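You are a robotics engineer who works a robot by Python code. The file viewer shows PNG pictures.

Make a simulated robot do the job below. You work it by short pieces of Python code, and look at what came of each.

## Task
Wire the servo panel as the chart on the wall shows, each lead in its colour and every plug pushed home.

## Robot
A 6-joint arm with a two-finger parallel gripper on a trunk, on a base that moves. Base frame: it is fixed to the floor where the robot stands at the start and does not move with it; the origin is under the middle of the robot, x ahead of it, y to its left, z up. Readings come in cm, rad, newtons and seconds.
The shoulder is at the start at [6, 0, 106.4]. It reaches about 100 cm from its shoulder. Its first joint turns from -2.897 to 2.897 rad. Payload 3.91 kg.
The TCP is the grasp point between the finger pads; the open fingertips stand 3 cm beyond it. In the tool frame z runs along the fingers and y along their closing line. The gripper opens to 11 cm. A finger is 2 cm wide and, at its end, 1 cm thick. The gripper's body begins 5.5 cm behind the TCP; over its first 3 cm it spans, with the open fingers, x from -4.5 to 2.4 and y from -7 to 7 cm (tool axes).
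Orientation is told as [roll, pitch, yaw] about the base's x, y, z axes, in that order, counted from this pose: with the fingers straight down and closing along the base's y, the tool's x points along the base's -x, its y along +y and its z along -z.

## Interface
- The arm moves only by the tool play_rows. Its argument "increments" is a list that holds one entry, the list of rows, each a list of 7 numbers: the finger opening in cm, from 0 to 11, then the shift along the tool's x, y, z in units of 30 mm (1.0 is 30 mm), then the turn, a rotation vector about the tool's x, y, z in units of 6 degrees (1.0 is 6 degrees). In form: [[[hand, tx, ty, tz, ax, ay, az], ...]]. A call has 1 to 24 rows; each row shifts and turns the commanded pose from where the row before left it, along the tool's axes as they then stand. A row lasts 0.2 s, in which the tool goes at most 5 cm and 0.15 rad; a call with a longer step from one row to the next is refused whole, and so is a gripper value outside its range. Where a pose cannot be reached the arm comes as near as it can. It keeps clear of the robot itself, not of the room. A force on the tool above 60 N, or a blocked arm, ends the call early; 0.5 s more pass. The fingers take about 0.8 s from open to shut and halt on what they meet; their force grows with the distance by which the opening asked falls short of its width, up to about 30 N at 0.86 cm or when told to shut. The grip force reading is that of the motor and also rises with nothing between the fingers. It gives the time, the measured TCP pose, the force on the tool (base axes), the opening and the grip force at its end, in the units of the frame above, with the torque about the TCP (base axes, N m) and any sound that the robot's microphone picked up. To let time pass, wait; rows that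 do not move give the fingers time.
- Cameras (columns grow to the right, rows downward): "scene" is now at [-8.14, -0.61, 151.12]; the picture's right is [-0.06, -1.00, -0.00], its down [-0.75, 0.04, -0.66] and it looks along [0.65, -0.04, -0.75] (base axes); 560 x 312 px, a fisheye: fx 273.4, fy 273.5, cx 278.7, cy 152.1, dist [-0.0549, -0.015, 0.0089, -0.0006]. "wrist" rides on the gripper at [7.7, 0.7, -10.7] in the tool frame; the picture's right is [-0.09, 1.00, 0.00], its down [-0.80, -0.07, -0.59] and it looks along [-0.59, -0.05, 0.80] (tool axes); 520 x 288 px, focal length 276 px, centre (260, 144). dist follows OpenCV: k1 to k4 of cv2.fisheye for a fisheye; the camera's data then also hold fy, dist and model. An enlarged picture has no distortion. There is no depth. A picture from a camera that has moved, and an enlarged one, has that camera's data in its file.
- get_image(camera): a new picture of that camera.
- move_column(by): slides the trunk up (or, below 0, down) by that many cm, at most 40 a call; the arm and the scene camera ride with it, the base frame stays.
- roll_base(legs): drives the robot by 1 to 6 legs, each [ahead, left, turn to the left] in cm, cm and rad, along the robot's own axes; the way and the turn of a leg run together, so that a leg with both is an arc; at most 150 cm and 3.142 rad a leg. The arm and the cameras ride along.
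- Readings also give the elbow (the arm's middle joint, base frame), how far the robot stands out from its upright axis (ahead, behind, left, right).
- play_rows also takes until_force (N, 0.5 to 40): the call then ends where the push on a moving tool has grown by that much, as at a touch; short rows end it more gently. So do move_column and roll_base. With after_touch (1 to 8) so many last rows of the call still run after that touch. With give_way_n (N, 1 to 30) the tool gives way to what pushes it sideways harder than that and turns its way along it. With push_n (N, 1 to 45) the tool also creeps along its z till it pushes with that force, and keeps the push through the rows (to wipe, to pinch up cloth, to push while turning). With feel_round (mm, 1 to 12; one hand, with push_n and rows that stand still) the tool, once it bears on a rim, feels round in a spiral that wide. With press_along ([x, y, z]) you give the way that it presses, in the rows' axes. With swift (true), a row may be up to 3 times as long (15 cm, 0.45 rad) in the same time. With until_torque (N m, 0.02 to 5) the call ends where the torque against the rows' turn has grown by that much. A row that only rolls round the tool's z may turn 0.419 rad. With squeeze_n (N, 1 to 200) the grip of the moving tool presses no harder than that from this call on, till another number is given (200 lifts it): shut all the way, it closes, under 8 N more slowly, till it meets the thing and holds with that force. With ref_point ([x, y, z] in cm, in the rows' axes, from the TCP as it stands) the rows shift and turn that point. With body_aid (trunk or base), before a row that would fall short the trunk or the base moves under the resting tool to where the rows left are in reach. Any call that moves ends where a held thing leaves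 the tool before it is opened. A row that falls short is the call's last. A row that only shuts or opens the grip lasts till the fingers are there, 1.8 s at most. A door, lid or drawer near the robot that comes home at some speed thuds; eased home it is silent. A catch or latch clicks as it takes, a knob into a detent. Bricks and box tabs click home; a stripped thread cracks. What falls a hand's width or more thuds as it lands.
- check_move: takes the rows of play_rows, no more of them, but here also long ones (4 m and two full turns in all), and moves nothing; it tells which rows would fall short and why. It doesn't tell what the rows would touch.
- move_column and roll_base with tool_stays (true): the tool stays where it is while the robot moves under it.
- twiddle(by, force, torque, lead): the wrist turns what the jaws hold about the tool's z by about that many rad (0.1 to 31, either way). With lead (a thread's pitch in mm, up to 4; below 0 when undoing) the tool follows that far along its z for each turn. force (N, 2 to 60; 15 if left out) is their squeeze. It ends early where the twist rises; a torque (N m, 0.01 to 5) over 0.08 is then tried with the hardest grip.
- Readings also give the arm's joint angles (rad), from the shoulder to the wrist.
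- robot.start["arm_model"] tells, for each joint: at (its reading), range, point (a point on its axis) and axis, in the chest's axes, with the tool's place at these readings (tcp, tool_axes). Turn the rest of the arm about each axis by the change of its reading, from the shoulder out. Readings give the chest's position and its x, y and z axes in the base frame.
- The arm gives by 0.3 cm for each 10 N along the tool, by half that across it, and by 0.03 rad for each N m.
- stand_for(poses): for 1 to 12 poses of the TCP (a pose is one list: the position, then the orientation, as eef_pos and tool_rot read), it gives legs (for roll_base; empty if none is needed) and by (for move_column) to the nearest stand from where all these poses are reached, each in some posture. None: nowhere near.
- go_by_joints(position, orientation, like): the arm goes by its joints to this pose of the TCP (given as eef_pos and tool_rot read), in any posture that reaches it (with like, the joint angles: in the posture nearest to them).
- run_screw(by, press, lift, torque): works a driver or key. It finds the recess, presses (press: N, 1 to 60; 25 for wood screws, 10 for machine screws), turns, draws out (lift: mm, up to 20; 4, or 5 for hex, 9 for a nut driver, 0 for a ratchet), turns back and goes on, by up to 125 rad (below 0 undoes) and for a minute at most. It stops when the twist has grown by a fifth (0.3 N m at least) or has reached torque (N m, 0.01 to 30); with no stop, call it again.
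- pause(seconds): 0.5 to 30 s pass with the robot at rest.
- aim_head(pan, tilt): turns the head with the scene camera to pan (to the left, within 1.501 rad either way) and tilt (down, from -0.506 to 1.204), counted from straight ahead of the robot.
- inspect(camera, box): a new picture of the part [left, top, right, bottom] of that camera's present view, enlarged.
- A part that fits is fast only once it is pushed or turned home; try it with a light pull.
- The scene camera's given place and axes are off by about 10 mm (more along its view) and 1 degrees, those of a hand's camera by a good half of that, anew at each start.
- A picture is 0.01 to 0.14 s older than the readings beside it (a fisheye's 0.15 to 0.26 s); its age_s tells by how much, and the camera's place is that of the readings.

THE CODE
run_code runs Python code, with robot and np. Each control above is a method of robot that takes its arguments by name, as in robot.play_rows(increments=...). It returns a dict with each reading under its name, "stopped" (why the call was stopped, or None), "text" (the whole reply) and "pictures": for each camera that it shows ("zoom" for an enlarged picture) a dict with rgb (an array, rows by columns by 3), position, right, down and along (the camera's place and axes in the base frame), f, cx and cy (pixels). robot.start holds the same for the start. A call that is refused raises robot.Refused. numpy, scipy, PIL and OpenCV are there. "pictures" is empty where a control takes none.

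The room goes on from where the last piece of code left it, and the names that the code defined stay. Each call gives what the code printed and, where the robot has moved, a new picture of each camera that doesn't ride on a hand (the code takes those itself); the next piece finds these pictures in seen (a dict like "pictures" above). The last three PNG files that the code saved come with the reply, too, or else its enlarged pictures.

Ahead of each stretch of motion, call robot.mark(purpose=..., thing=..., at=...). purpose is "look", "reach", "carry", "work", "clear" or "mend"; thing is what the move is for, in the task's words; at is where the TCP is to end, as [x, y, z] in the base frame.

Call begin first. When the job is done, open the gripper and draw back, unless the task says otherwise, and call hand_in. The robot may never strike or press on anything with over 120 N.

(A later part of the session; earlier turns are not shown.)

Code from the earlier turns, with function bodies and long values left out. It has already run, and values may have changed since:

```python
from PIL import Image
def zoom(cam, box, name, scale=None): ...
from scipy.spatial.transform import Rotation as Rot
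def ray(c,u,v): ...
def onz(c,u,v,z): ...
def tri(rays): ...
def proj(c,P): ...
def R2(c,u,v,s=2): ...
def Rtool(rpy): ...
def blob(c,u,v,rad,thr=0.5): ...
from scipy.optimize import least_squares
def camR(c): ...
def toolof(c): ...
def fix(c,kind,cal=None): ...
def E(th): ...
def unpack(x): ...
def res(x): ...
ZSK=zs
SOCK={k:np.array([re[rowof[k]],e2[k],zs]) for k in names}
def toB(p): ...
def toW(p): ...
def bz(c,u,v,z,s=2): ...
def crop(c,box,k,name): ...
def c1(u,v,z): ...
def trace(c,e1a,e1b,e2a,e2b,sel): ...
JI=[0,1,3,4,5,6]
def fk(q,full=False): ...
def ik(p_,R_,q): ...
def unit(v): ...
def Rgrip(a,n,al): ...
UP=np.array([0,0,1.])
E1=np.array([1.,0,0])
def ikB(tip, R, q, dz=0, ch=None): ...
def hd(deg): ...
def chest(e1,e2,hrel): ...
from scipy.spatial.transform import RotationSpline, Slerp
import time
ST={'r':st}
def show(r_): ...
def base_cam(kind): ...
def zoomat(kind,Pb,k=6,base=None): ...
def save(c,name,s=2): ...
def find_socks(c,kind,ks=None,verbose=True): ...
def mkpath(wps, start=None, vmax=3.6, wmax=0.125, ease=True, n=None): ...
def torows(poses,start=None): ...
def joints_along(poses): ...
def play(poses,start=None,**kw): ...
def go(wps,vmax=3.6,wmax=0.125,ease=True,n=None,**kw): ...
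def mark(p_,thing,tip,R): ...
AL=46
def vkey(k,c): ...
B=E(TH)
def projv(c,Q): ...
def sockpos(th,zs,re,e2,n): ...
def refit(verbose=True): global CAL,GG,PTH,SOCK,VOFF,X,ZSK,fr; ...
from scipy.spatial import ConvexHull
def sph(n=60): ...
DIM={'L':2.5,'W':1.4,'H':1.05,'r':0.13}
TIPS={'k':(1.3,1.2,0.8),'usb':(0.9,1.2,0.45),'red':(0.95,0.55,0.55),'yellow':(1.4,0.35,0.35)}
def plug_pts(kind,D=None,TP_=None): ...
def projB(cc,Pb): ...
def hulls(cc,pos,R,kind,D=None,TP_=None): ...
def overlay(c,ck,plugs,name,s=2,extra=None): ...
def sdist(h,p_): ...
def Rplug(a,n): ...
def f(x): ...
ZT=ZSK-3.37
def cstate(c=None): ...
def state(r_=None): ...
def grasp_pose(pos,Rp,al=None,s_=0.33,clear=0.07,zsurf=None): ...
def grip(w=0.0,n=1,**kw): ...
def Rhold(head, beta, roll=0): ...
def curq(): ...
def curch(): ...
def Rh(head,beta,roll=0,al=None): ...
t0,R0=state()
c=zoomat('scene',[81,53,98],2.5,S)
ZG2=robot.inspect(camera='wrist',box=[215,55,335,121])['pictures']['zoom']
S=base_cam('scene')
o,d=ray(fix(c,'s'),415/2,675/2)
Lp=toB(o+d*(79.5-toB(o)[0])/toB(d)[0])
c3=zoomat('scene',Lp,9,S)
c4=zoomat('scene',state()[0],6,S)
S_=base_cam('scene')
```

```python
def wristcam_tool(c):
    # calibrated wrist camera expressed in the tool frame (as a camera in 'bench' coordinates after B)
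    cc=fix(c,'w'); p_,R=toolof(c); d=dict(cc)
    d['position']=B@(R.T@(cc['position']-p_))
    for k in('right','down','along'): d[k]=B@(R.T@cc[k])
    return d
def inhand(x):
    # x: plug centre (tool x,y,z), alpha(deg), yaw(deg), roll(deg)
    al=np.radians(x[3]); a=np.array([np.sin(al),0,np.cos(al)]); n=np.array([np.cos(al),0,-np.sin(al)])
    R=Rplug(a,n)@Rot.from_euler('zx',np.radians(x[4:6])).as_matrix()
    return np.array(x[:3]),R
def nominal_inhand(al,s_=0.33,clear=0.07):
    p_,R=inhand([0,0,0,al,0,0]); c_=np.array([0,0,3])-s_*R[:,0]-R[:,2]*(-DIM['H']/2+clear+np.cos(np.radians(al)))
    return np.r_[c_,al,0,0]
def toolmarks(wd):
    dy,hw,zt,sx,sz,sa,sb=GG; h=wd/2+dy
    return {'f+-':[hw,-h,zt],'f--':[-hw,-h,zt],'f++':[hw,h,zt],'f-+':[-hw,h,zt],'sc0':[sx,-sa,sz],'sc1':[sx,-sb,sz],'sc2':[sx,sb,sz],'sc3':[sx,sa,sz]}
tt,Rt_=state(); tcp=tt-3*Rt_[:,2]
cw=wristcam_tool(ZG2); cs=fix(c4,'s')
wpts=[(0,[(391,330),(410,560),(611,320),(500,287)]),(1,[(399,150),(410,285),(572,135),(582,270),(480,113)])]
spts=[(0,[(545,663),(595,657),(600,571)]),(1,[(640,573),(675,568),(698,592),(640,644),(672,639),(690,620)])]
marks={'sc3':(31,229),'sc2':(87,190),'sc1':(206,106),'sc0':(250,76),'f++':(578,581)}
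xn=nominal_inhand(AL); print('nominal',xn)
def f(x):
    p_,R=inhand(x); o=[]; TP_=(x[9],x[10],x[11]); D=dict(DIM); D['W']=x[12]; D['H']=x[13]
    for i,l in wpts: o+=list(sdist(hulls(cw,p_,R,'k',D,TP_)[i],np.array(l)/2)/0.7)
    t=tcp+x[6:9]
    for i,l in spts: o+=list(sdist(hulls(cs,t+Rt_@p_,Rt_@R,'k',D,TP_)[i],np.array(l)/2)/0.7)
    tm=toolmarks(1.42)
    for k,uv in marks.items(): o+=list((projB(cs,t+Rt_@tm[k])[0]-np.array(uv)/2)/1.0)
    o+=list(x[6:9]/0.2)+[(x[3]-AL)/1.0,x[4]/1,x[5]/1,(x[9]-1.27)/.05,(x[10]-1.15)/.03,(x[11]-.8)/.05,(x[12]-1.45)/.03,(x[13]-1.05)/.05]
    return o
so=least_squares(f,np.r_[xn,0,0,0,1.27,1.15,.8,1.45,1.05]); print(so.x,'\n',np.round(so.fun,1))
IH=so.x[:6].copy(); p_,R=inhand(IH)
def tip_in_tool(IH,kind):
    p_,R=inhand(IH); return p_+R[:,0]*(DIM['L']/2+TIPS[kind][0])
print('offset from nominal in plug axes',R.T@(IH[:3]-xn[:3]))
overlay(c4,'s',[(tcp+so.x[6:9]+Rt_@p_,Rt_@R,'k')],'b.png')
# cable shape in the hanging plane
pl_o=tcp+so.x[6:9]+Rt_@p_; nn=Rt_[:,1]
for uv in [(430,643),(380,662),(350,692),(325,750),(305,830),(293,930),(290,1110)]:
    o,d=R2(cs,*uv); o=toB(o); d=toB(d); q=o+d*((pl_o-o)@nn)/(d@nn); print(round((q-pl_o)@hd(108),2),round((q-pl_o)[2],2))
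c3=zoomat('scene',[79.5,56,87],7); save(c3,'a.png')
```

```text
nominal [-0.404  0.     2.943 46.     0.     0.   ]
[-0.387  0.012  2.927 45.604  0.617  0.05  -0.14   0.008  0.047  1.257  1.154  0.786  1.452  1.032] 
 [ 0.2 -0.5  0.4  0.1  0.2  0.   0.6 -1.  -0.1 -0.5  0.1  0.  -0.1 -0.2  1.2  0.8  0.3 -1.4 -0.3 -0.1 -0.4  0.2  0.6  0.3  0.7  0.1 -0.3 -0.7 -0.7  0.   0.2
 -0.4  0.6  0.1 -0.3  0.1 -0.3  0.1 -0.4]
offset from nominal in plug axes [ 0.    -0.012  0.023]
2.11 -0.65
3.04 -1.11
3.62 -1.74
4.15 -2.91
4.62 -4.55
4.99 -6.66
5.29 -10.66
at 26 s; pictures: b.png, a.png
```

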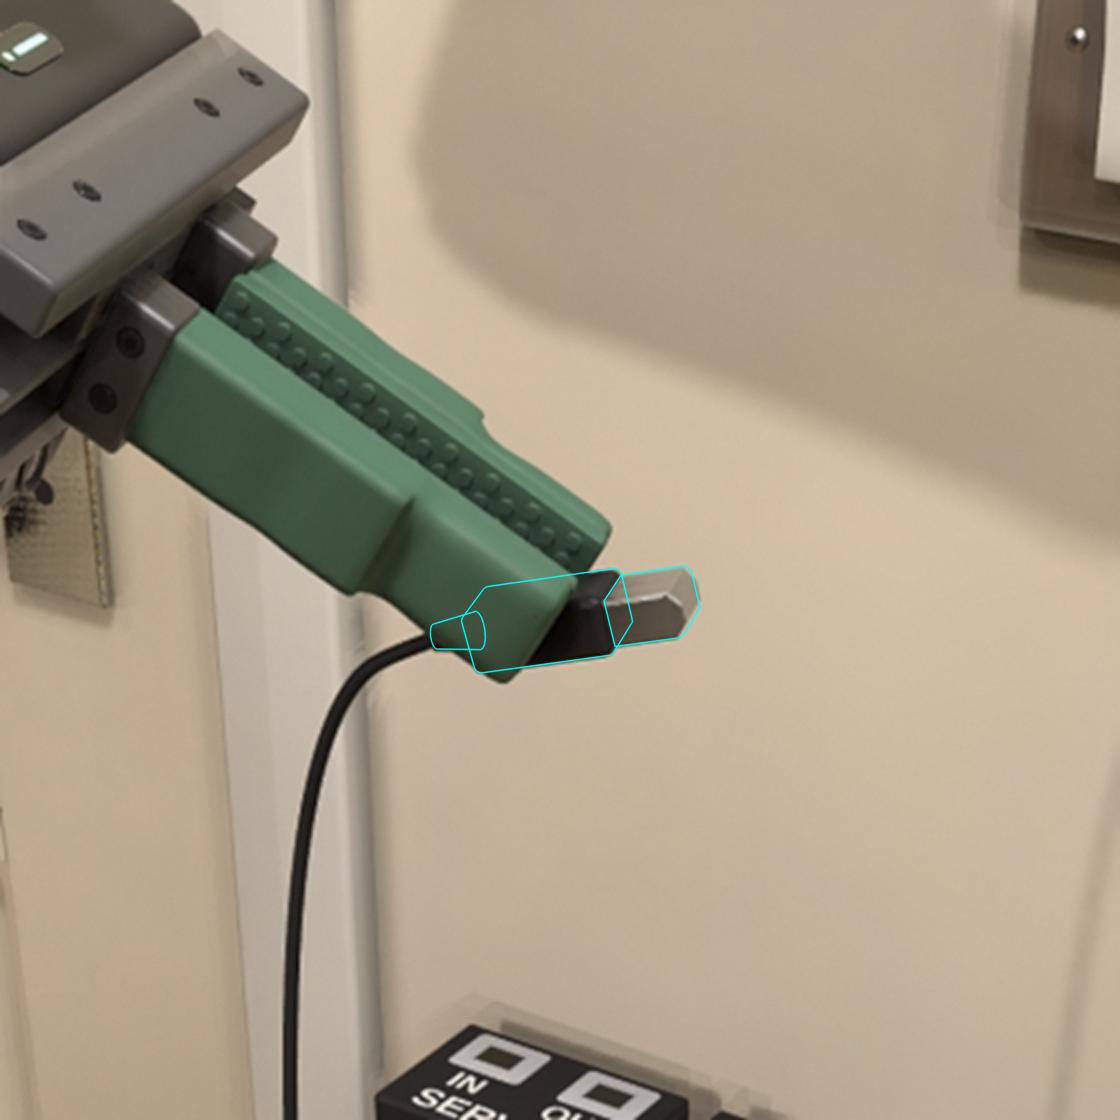

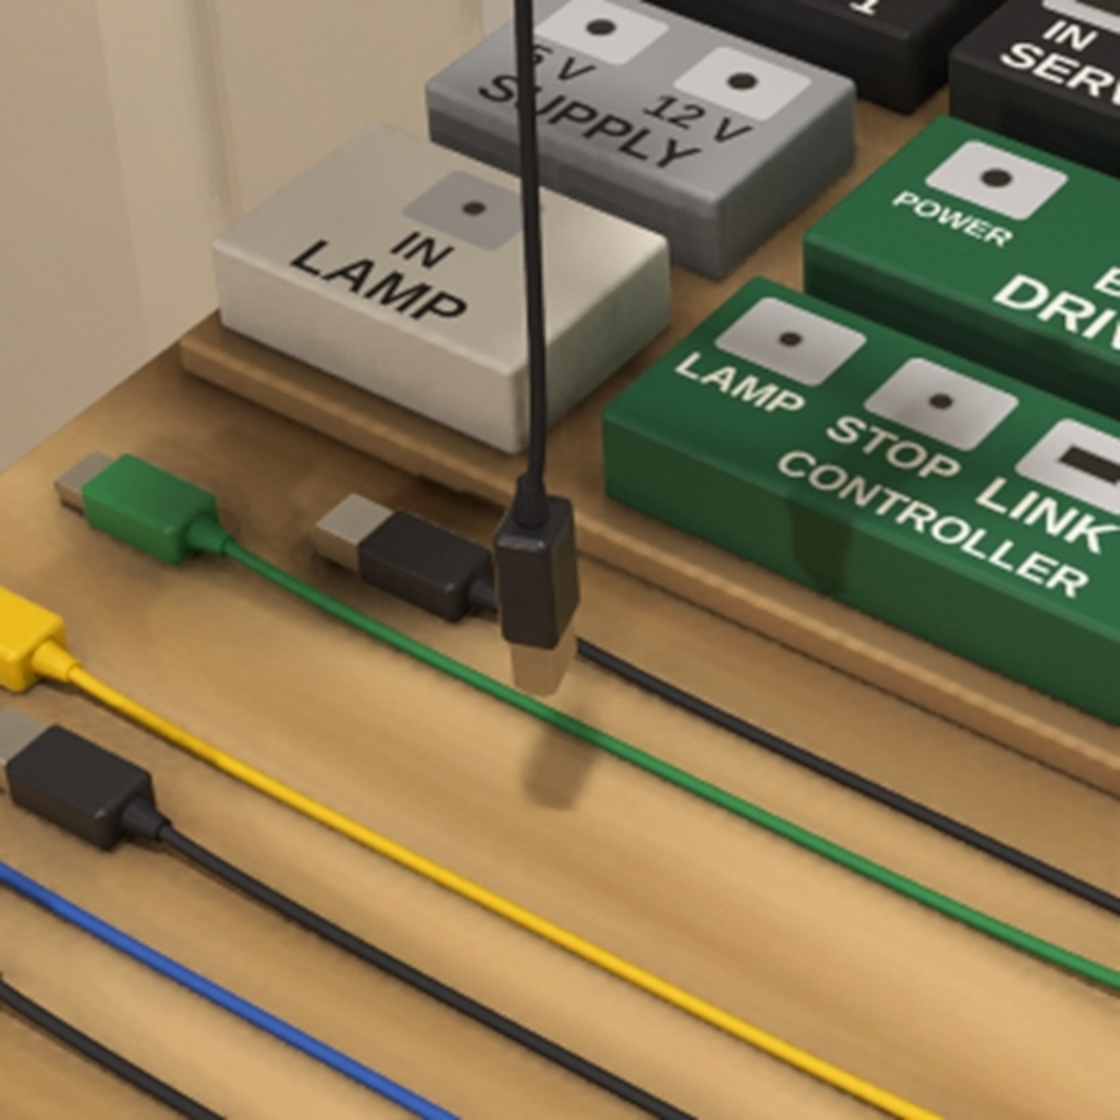

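```python
DIM.update(W=1.45,H=1.03); TIPS['k']=(1.26,1.15,0.79)
def boxesB():
    bs=[]
    r0,r1,r2=SOCK['s2in'][0],SOCK['BUS'][0],SOCK['cLINK'][0]; top=ZSK; bt=ZSK-2.17
    def add(e1,c,hw): bs.append([[e1-4.0,c-hw,bt-3],[e1+1.35,c+hw,top]])
    for a,b in(('s1in','s1out'),('s3in','s3out'),('s2in','s2out'),('s4in','s4out')): add(r0,(SOCK[a][1]+SOCK[b][1])/2,4.05)
    add(r1,(SOCK['5V'][1]+SOCK['12V'][1])/2,4.1); add(r1,SOCK['BUS'][1],7.45); add(r1,SOCK['pen'][1],4.1)
    add(r2,SOCK['lampIN'][1],4.1); add(r2,SOCK['BUS'][1],7.45); add(r2,SOCK['pen'][1],4.1)
    bs.append([[85.5,35.2,70],[107.5,71.9,bt]]); bs.append([[63.7,-7,60],[107.6,72.9,ZT]]); bs.append([[107.55,-50,0],[130,75,200]]); bs.append([[65.8,-5,70],[106,33.1,ZT+1.5]])
    return np.array(bs)
BX=boxesB()
def box_sdf(Pn,lo,hi):
    c_=(lo+hi)/2; h=(hi-lo)/2; d=Pn[:,None,:]-c_[None]; q=np.abs(d)-h[None]
    qo=np.maximum(q,0); no=np.linalg.norm(qo,axis=2); ins=q.max(2)
    sd=np.where(no>0,no,ins); nrm=np.where((no>0)[...,None],qo/np.maximum(no,1e-12)[...,None],(q==ins[...,None]).astype(float))*np.sign(d)
    return sd,nrm
class Rod:
    def __init__(s,EI=110,GJ=None,mp=14,mu=0.6,N=18,kind='k',Lc=22.26):
        s.N=N; s.l=Lc/N; s.k=np.tile([(GJ or EI*0.8)/s.l,EI/s.l,EI/s.l],(N+1,1)); s.k[[0,-1]]*=1.5; s.mp=mp; s.mu=mu; s.th=np.zeros((N+1,3)); s.extra=np.zeros((0,2,3))
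        tl,tw,th=TIPS[kind]; L,W,H=DIM['L'],DIM['W'],DIM['H']; c0=0.8+L/2; r=0.1
        pp=[[c0+x,y*(W/2-r),z*(H/2-r)] for x in(-L/2+r,-0.4,0.4,L/2-r) for y in(-1,1) for z in(-1,1)]+[[c0+L/2+x,y*(tw/2-r),z*(th/2-r)] for x in(tl/2,tl-r) for y in(-1,1) for z in(-1,1)]
        s.pp=np.array([[c0+0.2,0,0]]+pp); s.c0=c0
        s.rad=np.r_[np.full(N+1,0.16),0.1,np.full(len(pp),r)]; s.w=np.r_[np.full(N+1,s.l),mp,np.zeros(len(pp))]
        s.mask=(np.arange(N+1)[None,:]<np.r_[np.arange(N+1),np.full(len(s.pp),N+1)][:,None]).astype(float); s.prev=None
    def fk(s,th,pos,Rp):
        R=Rp@np.diag([-1,-1,1.]); p_=pos+R[:,0]*s.c0; Rl=Rot.from_rotvec(th).as_matrix(); Ps=[];Rs=[]
        for i in range(s.N+1):
            Ps.append(p_); Rs.append(R); R=R@Rl[i]; p_=p_+R[:,0]*s.l
        Ps=np.array(Ps); return np.r_[Ps,Ps[-1]+s.pp@R.T],np.array(Rs),R
    def cont(s,Pn,tool):
        bx=np.r_[BX,s.extra]; sd,nr=box_sdf(Pn,bx[:,0],bx[:,1]); sd=sd-s.rad[:,None]; i,j=np.nonzero(sd<0.02); out=[(i,sd[i,j],nr[i,j],np.ones(len(i)))]
        if tool is not None:
            tp,tR,wd=tool; h=wd/2
            fb=np.array([[[-1,h,-6],[1,h+1,3]],[[-1,-h-1,-6],[1,-h,3]],[[-1,h,-6],[1,h+1.6,.7]],[[-1,-h-1.6,-6],[1,-h,.7]],[[-2.4,-5.8,-12],[2.4,5.8,-5.5]]])
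            sd,nr=box_sdf((Pn-tp)@tR,fb[:,0],fb[:,1]); sd=sd-s.rad[:,None]; sd[:1]=1; i,j=np.nonzero(sd<0.02); out.append((i,sd[i,j],nr[i,j]@tR.T,np.zeros(len(i))))
        return [np.concatenate(a) for a in zip(*out)]
    def step(s,pos,Rp,tool=None,iters=14,damp=0.05,KC=3000.):
        if s.prev is None: s.prev=s.fk(s.th,pos,Rp)[0]; s.lam=np.zeros(len(s.prev)); s.nrm=np.tile(UP,(len(s.prev),1))
        P0=s.prev; eps=0.004
        def en(th):
            Pn,Rs,Re=s.fk(th,pos,Rp); i,sd,nr,fm=s.cont(Pn,tool); d=Pn-P0; dt=d-(d*s.nrm).sum(1)[:,None]*s.nrm; dn=np.sqrt((dt**2).sum(1)+eps**2)
            E_=.5*(s.k*th**2).sum()+s.w@Pn[:,2]+.5*KC*(np.minimum(sd,0)**2).sum()+s.mu*s.lam@dn+.5*damp*(d**2).sum()
            return E_,(Pn,Rs,Re,i,sd,nr,fm,d,dt,dn)
        E0,D=en(s.th)
        for it in range(iters):
            Pn,Rs,Re,i,sd,nr,fm,d,dt,dn=D
            K=np.zeros((s.N+1,3,3)); t=s.th; K[:,0,1],K[:,0,2],K[:,1,0],K[:,1,2],K[:,2,0],K[:,2,1]=-t[:,2],t[:,1],t[:,2],-t[:,0],-t[:,1],t[:,0]
            A=Rs@(np.eye(3)+K/2+K@K/6)
            rel=(Pn[:,None,:]-Pn[None,:s.N+1,:])*s.mask[...,None]
            J=np.cross(A.transpose(0,2,1)[None],rel[:,:,None,:]).transpose(0,3,1,2).reshape(len(Pn),3,-1)
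            F=np.outer(s.w,UP)+damp*d+(s.mu*s.lam/dn)[:,None]*dt; Hp=(damp+0.02)*np.eye(3)[None]+(s.mu*s.lam/dn)[:,None,None]*(np.eye(3)-s.nrm[:,:,None]*s.nrm[:,None,:])
            np.add.at(F,i,KC*np.minimum(sd,0)[:,None]*nr); np.add.at(Hp,i,KC*np.where(sd<0,1,.05)[:,None,None]*nr[:,:,None]*nr[:,None,:])
            Jf=J.reshape(-1,J.shape[2]); g=(s.k*s.th).ravel()+Jf.T@F.ravel(); H_=np.diag(s.k.ravel()*1.3)+Jf.T@(Hp@J).reshape(-1,J.shape[2])
            dx=-np.linalg.solve(H_,g).reshape(-1,3); mv=np.abs(Jf@dx.ravel()).max(); a=min(1,0.5/max(mv,1e-9))
            for ls in range(7):
                E1_,D1=en(s.th+a*dx)
                if E1_<E0: break
                a*=.4
            else: break
            s.th=s.th+a*dx; D=D1; E0=E1_
            if it%4==3 or it==iters-1:
                i,sd,nr,fm=D[3:7]; Fn=np.zeros_like(P0); np.add.at(Fn,i,(-KC*np.minimum(sd,0)*fm)[:,None]*nr); lam=np.linalg.norm(Fn,axis=1); s.nrm=np.where((lam>1e-9)[:,None],Fn/np.maximum(lam,1e-9)[:,None],s.nrm); s.lam=.5*s.lam+.5*np.minimum(lam,60); E0,D=en(s.th)
        s.prev=D[0]; s.Re=D[2]; s.pc=D[0][s.N]+s.c0*s.Re[:,0]; return s
    def info(s):
        a=s.Re[:,0]; return 'pos %s head %.0f pitch %.0f roll %.0f'%(s.pc.round(1),np.degrees(np.arctan2(a[1],a[0])),np.degrees(np.arcsin(-a[2])),np.degrees(np.arctan2(s.Re[2,1],s.Re[2,2])))
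pH=tcp+so.x[6:9]+Rt_@p_; RH=Rt_@R
obs=np.array([[3.04,-1.11],[3.62,-1.74],[4.15,-2.91],[4.62,-4.55],[4.99,-6.66],[5.29,-10.66]])
cs3=fix(c3,'s')
for uv in [(520,20),(533,300),(535,475),(540,690)]:
    o,d=R2(cs3,*uv); o=toB(o); d=toB(d); q=o+d*((pl_o-o)@nn)/(d@nn); print(round((q-pl_o)@hd(108),2),round((q-pl_o)[2],2),q.round(1))
for EI,mp in((90,5),(90,14),(150,14),(150,30),(250,30)):
    t_=time.time(); rd=Rod(EI,None,mp)
    for i in range(25): rd.step(pH,RH,damp=0.01)
    q=rd.prev[:rd.N+1]-pH; print(EI,mp,np.interp(-obs[:,1],-q[:,2],q@hd(108)).round(2),rd.info(),(rd.pc-pH+2.53*rd.Re[:,0])@hd(108),(rd.pc+2.53*rd.Re[:,0]-pH)[2],round(time.time()-t_,1))
```

```text
5.39 -11.92 [79.  56.3 98.5]
5.51 -17.51 [78.9 56.4 92.9]
5.71 -21.38 [78.9 56.6 89.1]
5.92 -26.55 [78.8 56.8 83.9]
90 5 [2.66 3.11 3.55 3.84 3.99 4.07] pos [79.3 55.  86.2] head 109 pitch 90 roll 0 4.090415148100498 -26.805445330101733 0.2
90 14 [2.58 2.99 3.37 3.59 3.69 3.73] pos [79.5 54.7 86. ] head 109 pitch 90 roll 0 3.732057458140407 -26.920459628668254 0.2
150 14 [2.72 3.19 3.69 4.04 4.22 4.33] pos [79.3 55.2 86.3] head 109 pitch 90 roll 0 4.355314588320669 -26.710232187327236 0.2
150 30 [2.62 3.05 3.45 3.7  3.82 3.86] pos [79.4 54.8 86.1] head 109 pitch 90 roll 0 3.8713470124015696 -26.869559599461326 0.2
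250 30 [2.77 3.25 3.78 4.16 4.37 4.49] pos [79.2 55.4 86.3] head 109 pitch 90 roll 0 4.52497464345071 -26.646211134249143 0.2
at 26 s; pictures: none, as the robot has not moved
```

```python
import matplotlib
```

```text
Traceback (most recent call last):
  File "code33", line 2, in <module>
    import matplotlib
ModuleNotFoundError: No module named 'matplotlib'
at 26 s; pictures: none, as the robot has not moved
```

```python
from PIL import ImageDraw
def held(tip,R,IH_=None):
    p_,Rp=inhand(IH if IH_ is None else IH_); return tip-3*R[:,2]+R@p_,R@Rp
def tool_for(pos,Rplug_,IH_=None):
    p_,Rp=inhand(IH if IH_ is None else IH_); R=Rplug_@Rp.T; return pos-R@p_+3*R[:,2],R
RINS=Rplug(-UP,-E1)
def seat(k,gap=0.0): return SOCK[k]+[0,0,DIM['L']/2+gap]
def wp(pos,Rp,h=0): return tool_for(np.array(pos,float),Rp)+(h,)
def simulate(rd,wps,start,release=True,res=0.6):
    ps=mkpath(wps,start,vmax=res,wmax=0.12*res,ease=False); tr=[]
    for t,R,h in ps:
        rd.step(*held(t,R),tool=(t-3*R[:,2],R,1.45),iters=10); tr.append(rd.pc.copy())
    for i in range(8): rd.step(*held(t,R),tool=None if release else (t-3*R[:,2],R,1.45))
    return np.array(tr)
def topview(rods,name,trs=None,sc=22):
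    W_,H_=int(44*sc),int(34*sc); im=Image.new('RGB',(W_,H_+int(14*sc)),'white'); d=ImageDraw.Draw(im)
    f=lambda p_:((75-p_[1])*sc,(109-p_[0])*sc); g=lambda p_:((75-p_[1])*sc,H_+(94-p_[2])*sc)
    for lo,hi in BX[:11]: d.rectangle([f(hi),f(lo)],outline='gray')
    for k,v in SOCK.items(): x,y=f(v); d.ellipse([x-4,y-4,x+4,y+4],outline='black')
    d.line([g([0,75,ZSK]),g([0,30,ZSK])],fill='gray')
    cols=['red','green','blue','orange','purple','brown','cyan','magenta']
    for i,rd in enumerate(rods):
        for ff in(f,g):
            d.line([ff(p_) for p_ in rd.prev[:rd.N+1]],fill=cols[i%8],width=2)
            q=np.array([ff(p_) for p_ in rd.prev[rd.N+1:]]); d.polygon([tuple(a) for a in q[ConvexHull(q).vertices]],outline=cols[i%8])
    im.save(name)
PARS=[(250,8,0.6),(250,8,1.0),(150,8,0.6),(250,20,0.6),(100,15,0.8)]
def hang(par,start,kind='k'):
    rd=Rod(par[0],None,par[1],par[2],kind=kind)
    for i in range(20): rd.step(*held(*start),damp=0.01)
    return rd
def trial(wps,start,name,pars=None):
    rods=[]
    for par in pars or PARS:
        rd=hang(par,start); simulate(rd,wps,start); rods.append(rd); print('  ',par,rd.info())
    topview(rods,name); return rods
t_=time.time()
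def laypath(T,head,sock,Rmidf=0.5):
    T=np.array([T[0],T[1],0.]); u=hd(head); Rp=Rhold(head,-15); S_=seat(sock)
    Rm=Slerp([0,1],Rot.from_matrix([Rp,RINS]))(Rmidf).as_matrix()
    p1=T+5.6*u+[0,0,ZSK+27.5]; p2=T+7.5*u+[0,0,ZSK+25.5]; p3=T+12.5*u+[0,0,ZSK+19]; p4=(p3+S_)/2; p4[2]=ZSK+12
    return [wp(p1,Rp),wp(p2,Rp),wp(p3,Rp),wp(p4,Rm),wp(S_+[0,0,4],RINS),wp(S_,RINS)]
for nm,T_,head in(('a.png',(95,58.5),-72),('b.png',(87.5,55),-55)):
    w_=laypath(T_,head,'s4in'); print(T_,head); trial(w_[1:],w_[0][:2],nm)
print(time.time()-t_)
```

```text
(95, 58.5) -72
   (250, 8, 0.6) pos [96.2 58.6 83.9] head 149 pitch -0 roll -0
   (250, 8, 1.0) pos [93.9 58.2 84.1] head 147 pitch -0 roll -90
   (150, 8, 0.6) pos [97.1 57.3 83.9] head 149 pitch -3 roll -0
   (250, 20, 0.6) pos [97.8 56.1 83.9] head 163 pitch -0 roll 0
   (100, 15, 0.8) pos [100.3  57.3  83.8] head 148 pitch -1 roll -9
(87.5, 55) -55
   (250, 8, 0.6) pos [89.3 53.4 84.1] head 172 pitch -0 roll -90
   (250, 8, 1.0) pos [88.3 53.5 84.1] head 163 pitch -0 roll -90
   (150, 8, 0.6) pos [90.1 54.5 83.9] head 158 pitch -3 roll -0
   (250, 20, 0.6) pos [90.6 53.1 83.9] head 173 pitch -0 roll -0
   (100, 15, 0.8) pos [87.1 51.5 83.9] head 127 pitch 0 roll 180
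10.988168716430664
at 26 s; pictures: a.png, b.png
```

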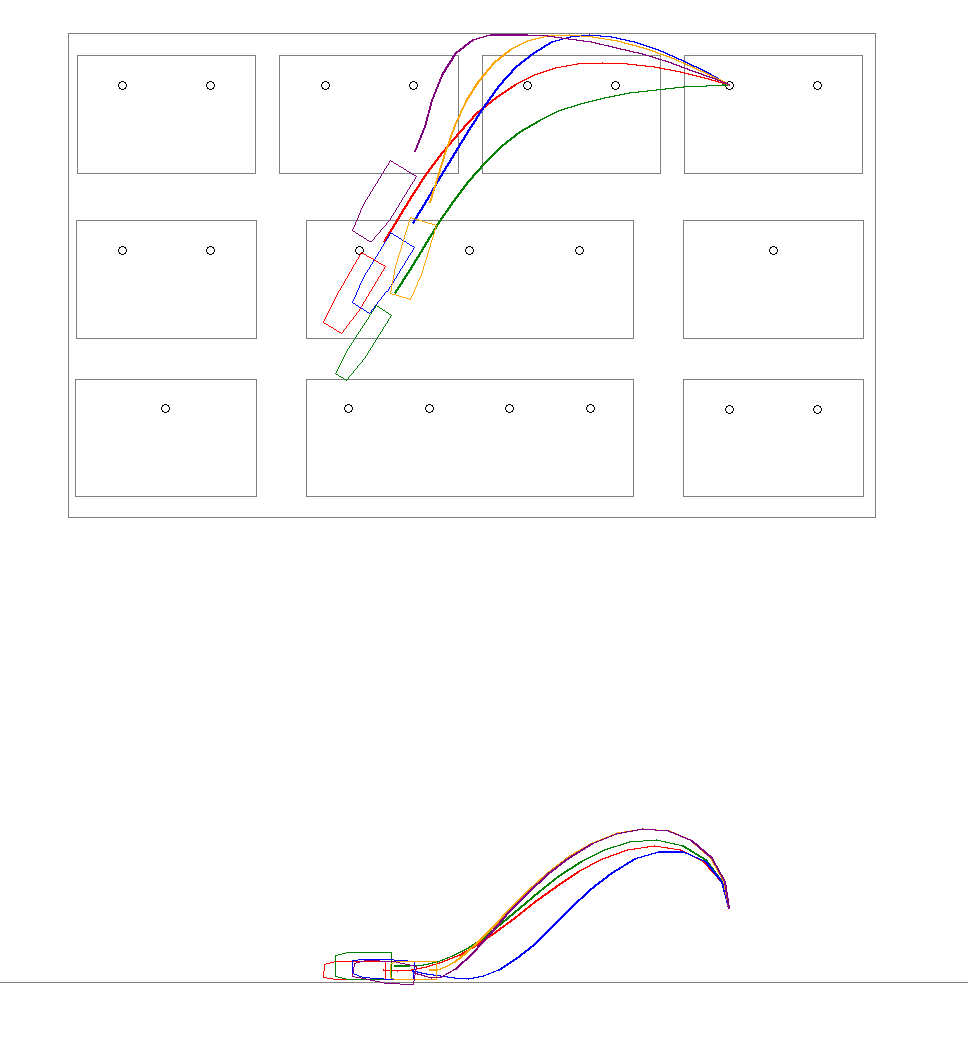

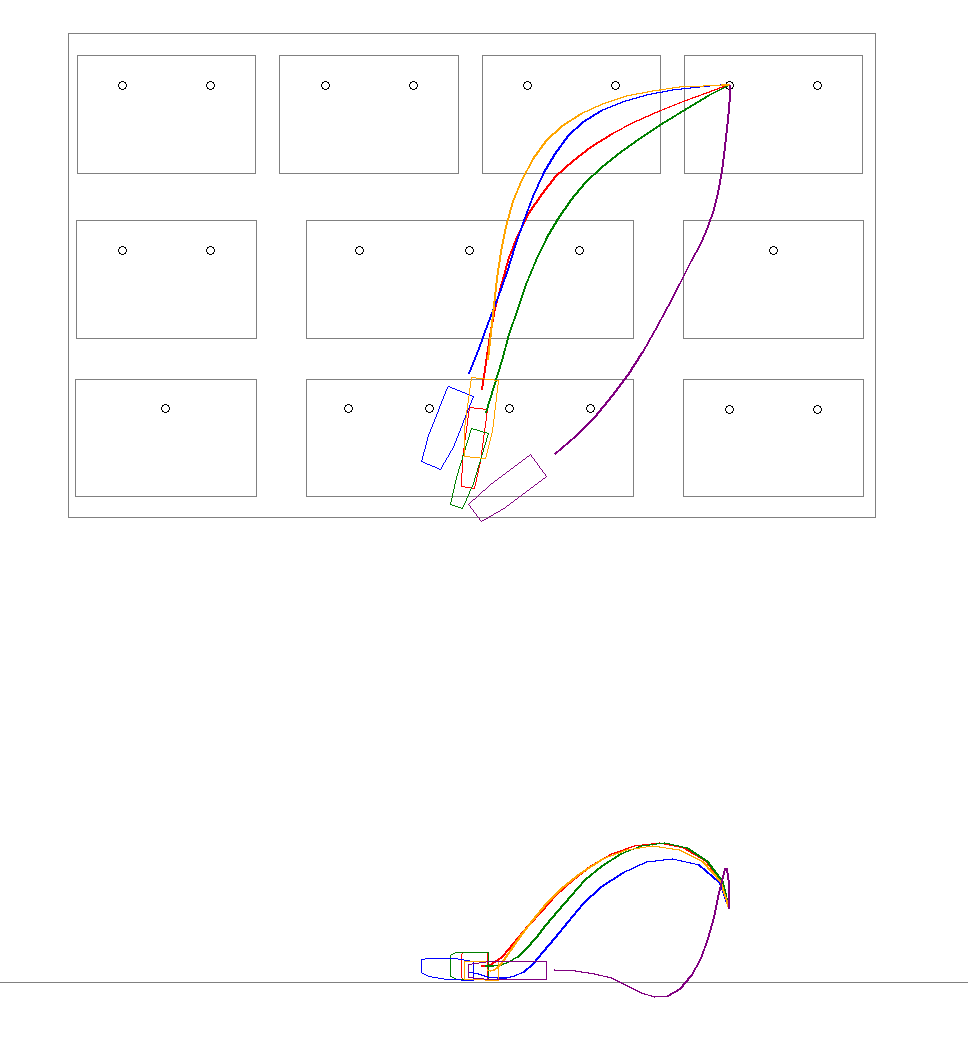

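```python
start=tool_for(pH,RH)
def prehang(par,wps,start=start):
    rd=hang(par,start); simulate(rd,wps,start,release=False,res=1.0)
    for i in range(15): rd.step(*held(*wps[-1][:2]),tool=(wps[-1][0]-3*wps[-1][1][:,2],wps[-1][1],1.45),damp=0.01)
    return rd
for h,b,ro in((-45,55,135),(-45,45,135),(-45,55,155),(-35,55,145),(-60,55,135),(-45,35,150)):
    w_=[wp([88,51,112],Rhold(-62,15,60)),wp([93,50,112],Rhold(h,b,ro))]
    q,ok=ikB(w_[1][0]-[0,0,4],w_[1][1],[1.2,.6,1,-.5,1,0],0,curch())
    print(h,b,ro,'toolz',w_[1][1][:,2].round(2),q.round(2),ok)
    for par in PARS[:3:2]:
        rd=prehang(par,w_); tipL=rd.pc+2.53*rd.Re[:,0]-[93,50,112]; n_=rd.Re[:,2]
        print('    ',par,tipL.round(1),'az %.0f'%np.degrees(np.arctan2(tipL[1],tipL[0])),'n az %.0f'%np.degrees(np.arctan2(n_[1],n_[0])))
```

```text
-45 55 135 toolz [ 0.93 -0.21 -0.29] [ 1.27  0.29  1.69 -1.71  0.5   1.46] True
     (250, 8, 0.6) [ -5.1   5.1 -21.4] az 135 n az -90
     (150, 8, 0.6) [ -3.7   4.3 -22.4] az 131 n az -98
-45 45 135 toolz [ 0.96 -0.24 -0.14] [ 1.31  0.31  1.74 -2.1   0.58  1.74] True
     (250, 8, 0.6) [ -5.1   5.1 -22.1] az 135 n az -90
     (150, 8, 0.6) [ -4.    4.2 -22.9] az 134 n az -92
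-45 55 155 toolz [ 0.88 -0.44 -0.2 ] [ 1.16  0.38  1.64 -1.69  0.85  1.74] True
     (250, 8, 0.6) [ -4.1   5.9 -21.4] az 125 n az -87
     (150, 8, 0.6) [ -3.5   5.1 -21.7] az 125 n az -89
-35 55 145 toolz [ 0.96 -0.16 -0.24] [ 1.33  0.28  1.72 -1.96  0.42  1.76] True
     (250, 8, 0.6) [ -5.8   4.2 -21.4] az 144 n az -71
     (150, 8, 0.6) [ -4.4   4.1 -22. ] az 137 n az -85
-60 55 135 toolz [ 0.85 -0.45 -0.29] [ 1.14  0.37  1.58 -1.51  0.86  1.41] True
     (250, 8, 0.6) [ -3.6   6.2 -21.4] az 120 n az -105
     (150, 8, 0.6) [ -2.4   5.1 -22.4] az 116 n az -113
-45 35 150 toolz [ 0.91 -0.4   0.1 ] [ 1.25  0.43  1.75 -2.23  0.99  2.01] True
     (250, 8, 0.6) [ -4.5   5.5 -22.8] az 129 n az -84
     (150, 8, 0.6) [ -3.8   4.5 -23.5] az 130 n az -82
at 26 s; pictures: none, as the robot has not moved
```

```python
def slerp(Ra,Rb,f): return Slerp([0,1],Rot.from_matrix([Ra,Rb]))(f).as_matrix()
def plan(T,sock,o=(-45,55,135),dirn=-80,off=(4.6,-4.8),drop=22):
    Rp=Rhold(*o); S_=seat(sock); p1=np.array([T[0]+off[0],T[1]+off[1],ZSK+drop]); u=hd(dirn)
    pre=[wp((pH+p1)/2+[0,0,2.5],Rhold(-62,15,60)),wp(p1+[0,0,1.5],Rp)]
    p2=p1+1.5*u+[0,0,-2]; p3=p1+5.5*u+[0,0,-7.5]; p4=S_+[0,0,4]
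    return pre,[wp(p2,Rp),wp(p3,slerp(Rp,RINS,.3)),wp(p4,RINS),wp(S_,RINS)]
def trial2(pre,lay,name,pars=None,start_=None):
    rods=[]
    for par in pars or PARS:
        rd=prehang(par,pre,start_ or start); simulate(rd,lay,pre[-1][:2]); rods.append(rd); print('  ',par,rd.info())
    topview(rods,name); return rods
for nm,T_,kw in(('a.png',(95.5,58.5),{}),('b.png',(95.5,56),{}),('c.png',(88.5,53.5),dict(dirn=-55))):
    print(T_); trial2(*plan(T_,'s4in',**kw),nm)
```

```text
(95.5, 58.5)
   (250, 8, 0.6) pos [95.  56.  83.9] head 84 pitch -0 roll 180
   (250, 8, 1.0) pos [95.  55.8 83.9] head 85 pitch -0 roll 180
   (150, 8, 0.6) pos [95.5 55.3 84.2] head 77 pitch -7 roll 90
   (250, 20, 0.6) pos [94.8 55.3 84.1] head 83 pitch -0 roll 90
   (100, 15, 0.8) pos [95.1 55.2 83.9] head 79 pitch -0 roll 0
(95.5, 56)
   (250, 8, 0.6) pos [94.7 53.5 84. ] head 80 pitch -0 roll 166
   (250, 8, 1.0) pos [93.4 53.4 83.7] head 93 pitch -2 roll 49
   (150, 8, 0.6) pos [95.4 53.  84.2] head 73 pitch -7 roll 90
   (250, 20, 0.6) pos [94.6 52.8 84.1] head 80 pitch -0 roll 90
   (100, 15, 0.8) pos [97.9 53.1 83.9] head 44 pitch -0 roll 0
(88.5, 53.5)
   (250, 8, 0.6) pos [90.9 52.9 84.1] head -179 pitch -10 roll -90
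   (250, 8, 1.0) pos [91.1 52.9 84.1] head -179 pitch -10 roll -90
   (150, 8, 0.6) pos [88.6 52.8 84. ] head 139 pitch -7 roll 180
   (250, 20, 0.6) pos [92.3 52.7 83.9] head -180 pitch -8 roll -90
   (100, 15, 0.8) pos [92.5 52.3 83.9] head 180 pitch -0 roll -0
at 26 s; pictures: a.png, b.png, c.png
```

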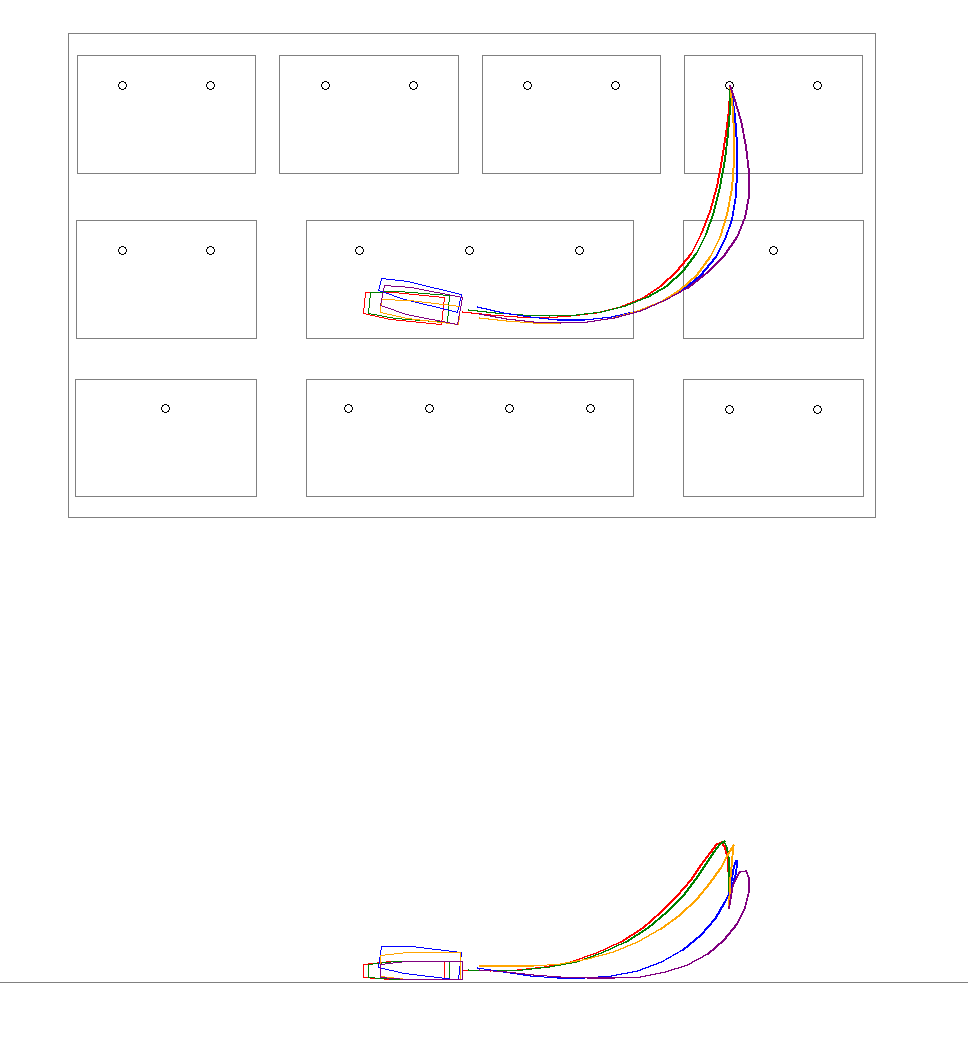

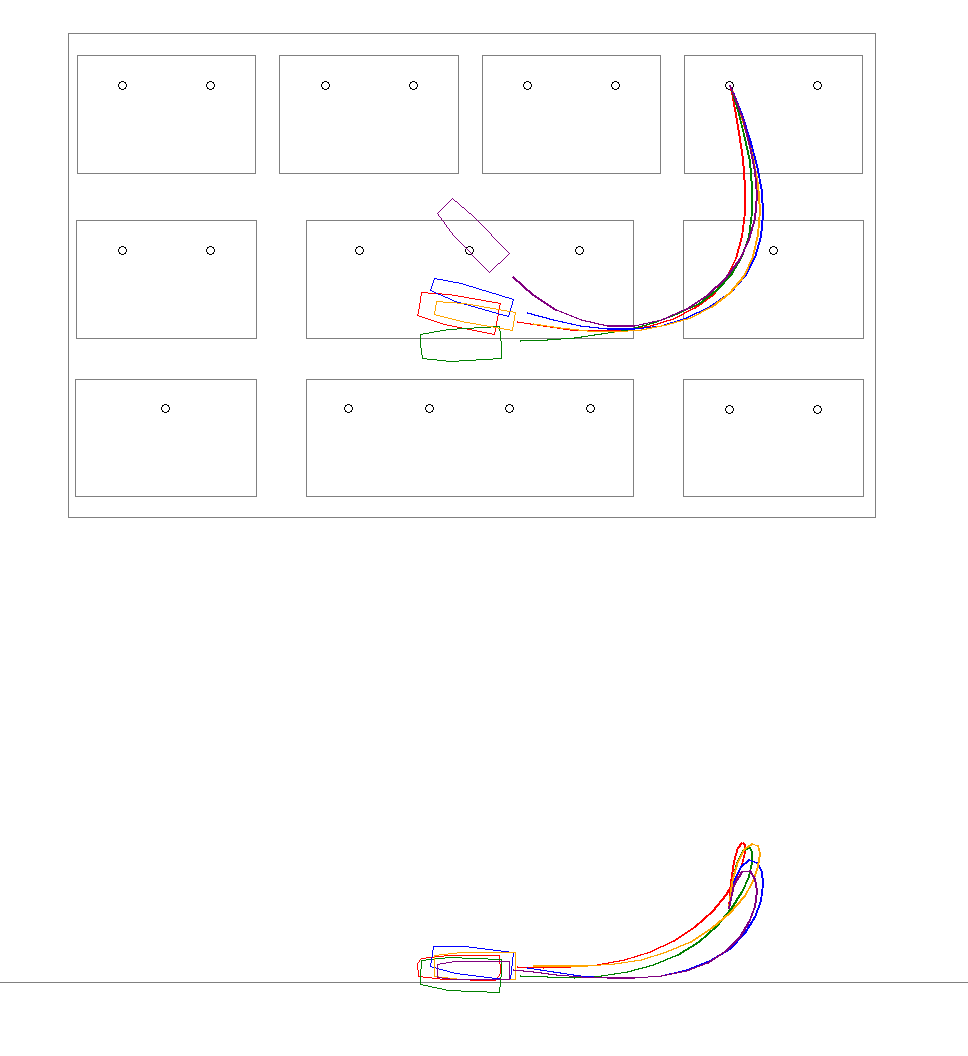

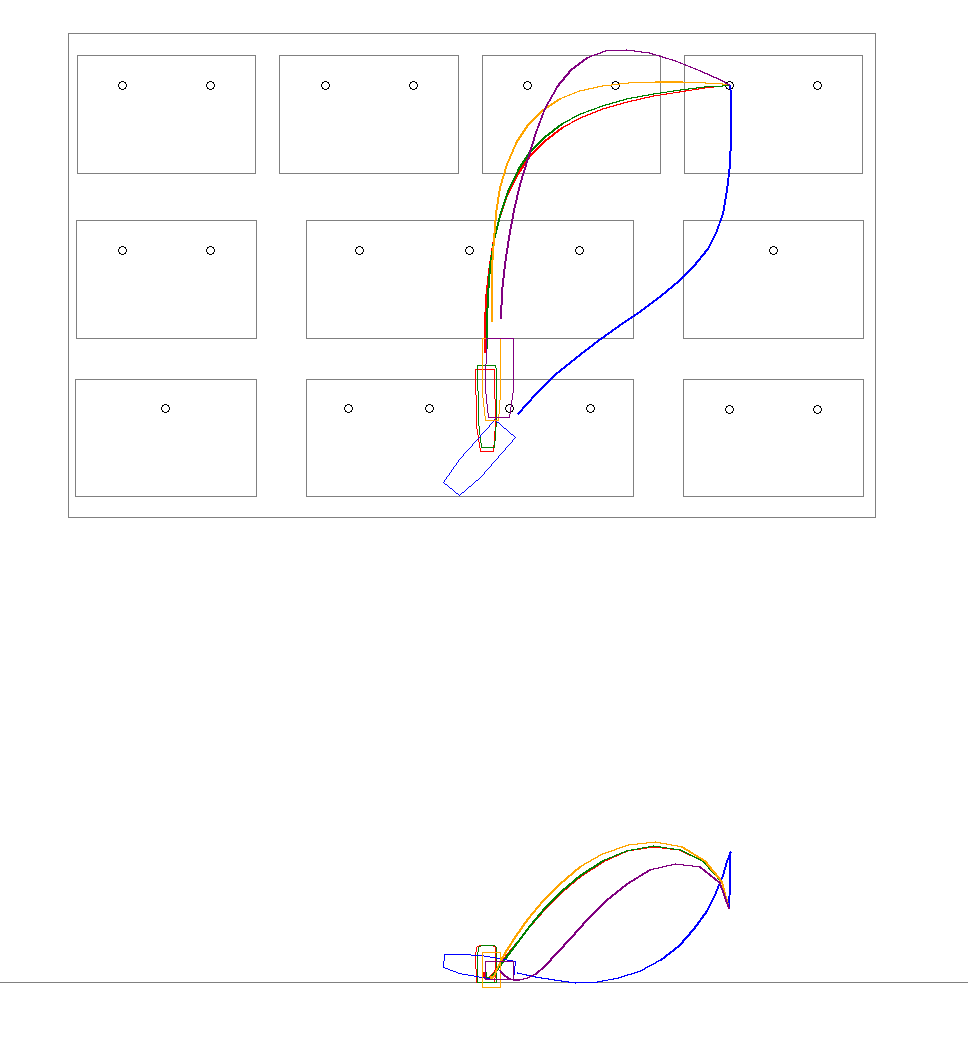

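```python
import copy
PARS=[(250,8,0.6),(250,8,1.0),(150,8,0.8),(250,20,0.6),(100,15,0.8),(330,5,0.8)]
HANG={}
def hung(par,o):
    if (par,o) not in HANG:
        pre=[wp([88,51,112],Rhold(-62,15,60)),wp([93,50,112],Rhold(*o))]
        rd=prehang(par,pre); HANG[par,o]=(rd,rd.pc+2.53*rd.Re[:,0]-[93,50,112])
    return HANG[par,o]
def layplan(p1,sock,o,dirn,f3=.3,d3=(5.5,7.5)):
    Rp=Rhold(*o); S_=seat(sock); u=hd(dirn)
    return [wp(p1+1.5*u+[0,0,-1.3],Rp),wp(p1+d3[0]*u+[0,0,-d3[1]],slerp(Rp,RINS,f3)),wp(S_+[0,0,4],RINS),wp(S_,RINS)]
def trial3(T,sock,o,dirn,name=None,verbose=False,**kw):
    rods=[]; out=[]
    for par in PARS:
        rd0,off=hung(par,o); rd=copy.deepcopy(rd0); rd.prev=None
        p1=np.array([T[0],T[1],ZSK])-off
        simulate(rd,layplan(p1,sock,o,dirn,**kw),wp(p1+[0,0,.5],Rhold(*o))[:2]); rods.append(rd); out.append(rd.info())
    print(T,o,dirn,kw); print('   '+'\n   '.join(out))
    if name: topview(rods,name)
    return rods
t_=time.time()
trial3((95.5,59),'s4in',(-45,55,135),-80,'a.png')
trial3((95.5,59),'s4in',(-45,55,135),-65,'b.png',d3=(7,6))
trial3((95.5,60),'s4in',(-45,55,135),-72,'c.png',d3=(8,6))
trial3((95.5,59),'s4in',(-60,55,120),-72,None,d3=(8,6))
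print(time.time()-t_)
```

```text
(95.5, 59) (-45, 55, 135) -80 {}
   pos [95.5 56.1 83.9] head 81 pitch -0 roll 180
   pos [95.4 55.9 83.9] head 83 pitch -0 roll 180
   pos [95.6 56.6 83.9] head 85 pitch -3 roll 180
   pos [95.1 56.7 83.9] head 91 pitch -0 roll 180
   pos [93.3 56.3 83.7] head 97 pitch -0 roll 50
   pos [95.1 56.4 83.9] head 81 pitch 0 roll 180
(95.5, 59) (-45, 55, 135) -65 {'d3': (7, 6)}
   pos [95.7 56.8 83.9] head 83 pitch -0 roll 180
   pos [95.8 56.  83.9] head 81 pitch -0 roll 180
   pos [96.1 56.3 83.9] head 93 pitch -3 roll 180
   pos [95.8 56.1 83.9] head 84 pitch -0 roll 180
   pos [94.7 56.1 84.1] head 99 pitch -0 roll 90
   pos [95.2 56.4 83.9] head 80 pitch 0 roll 180
(95.5, 60) (-45, 55, 135) -72 {'d3': (8, 6)}
   pos [95.9 57.2 83.9] head 83 pitch -0 roll 180
   pos [96.  57.  83.9] head 84 pitch -0 roll 180
   pos [95.7 58.9 83.9] head 107 pitch -3 roll 180
   pos [95.9 57.1 83.9] head 87 pitch -0 roll 180
   pos [95.9 57.  83.9] head 103 pitch -0 roll 180
   pos [95.4 57.1 83.9] head 82 pitch 0 roll 180
(95.5, 59) (-60, 55, 120) -72 {'d3': (8, 6)}
   pos [95.5 56.4 83.9] head 82 pitch -0 roll 180
   pos [95.8 56.  83.9] head 82 pitch -0 roll 180
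   pos [95.4 57.4 83.9] head 101 pitch -3 roll 180
   pos [95.6 56.1 83.9] head 85 pitch -0 roll 180
   pos [95.3 56.2 83.9] head 93 pitch -0 roll 180
   pos [94.9 56.5 83.9] head 82 pitch 0 roll 180
27.345186948776245
at 26 s; pictures: a.png, b.png, c.png
```

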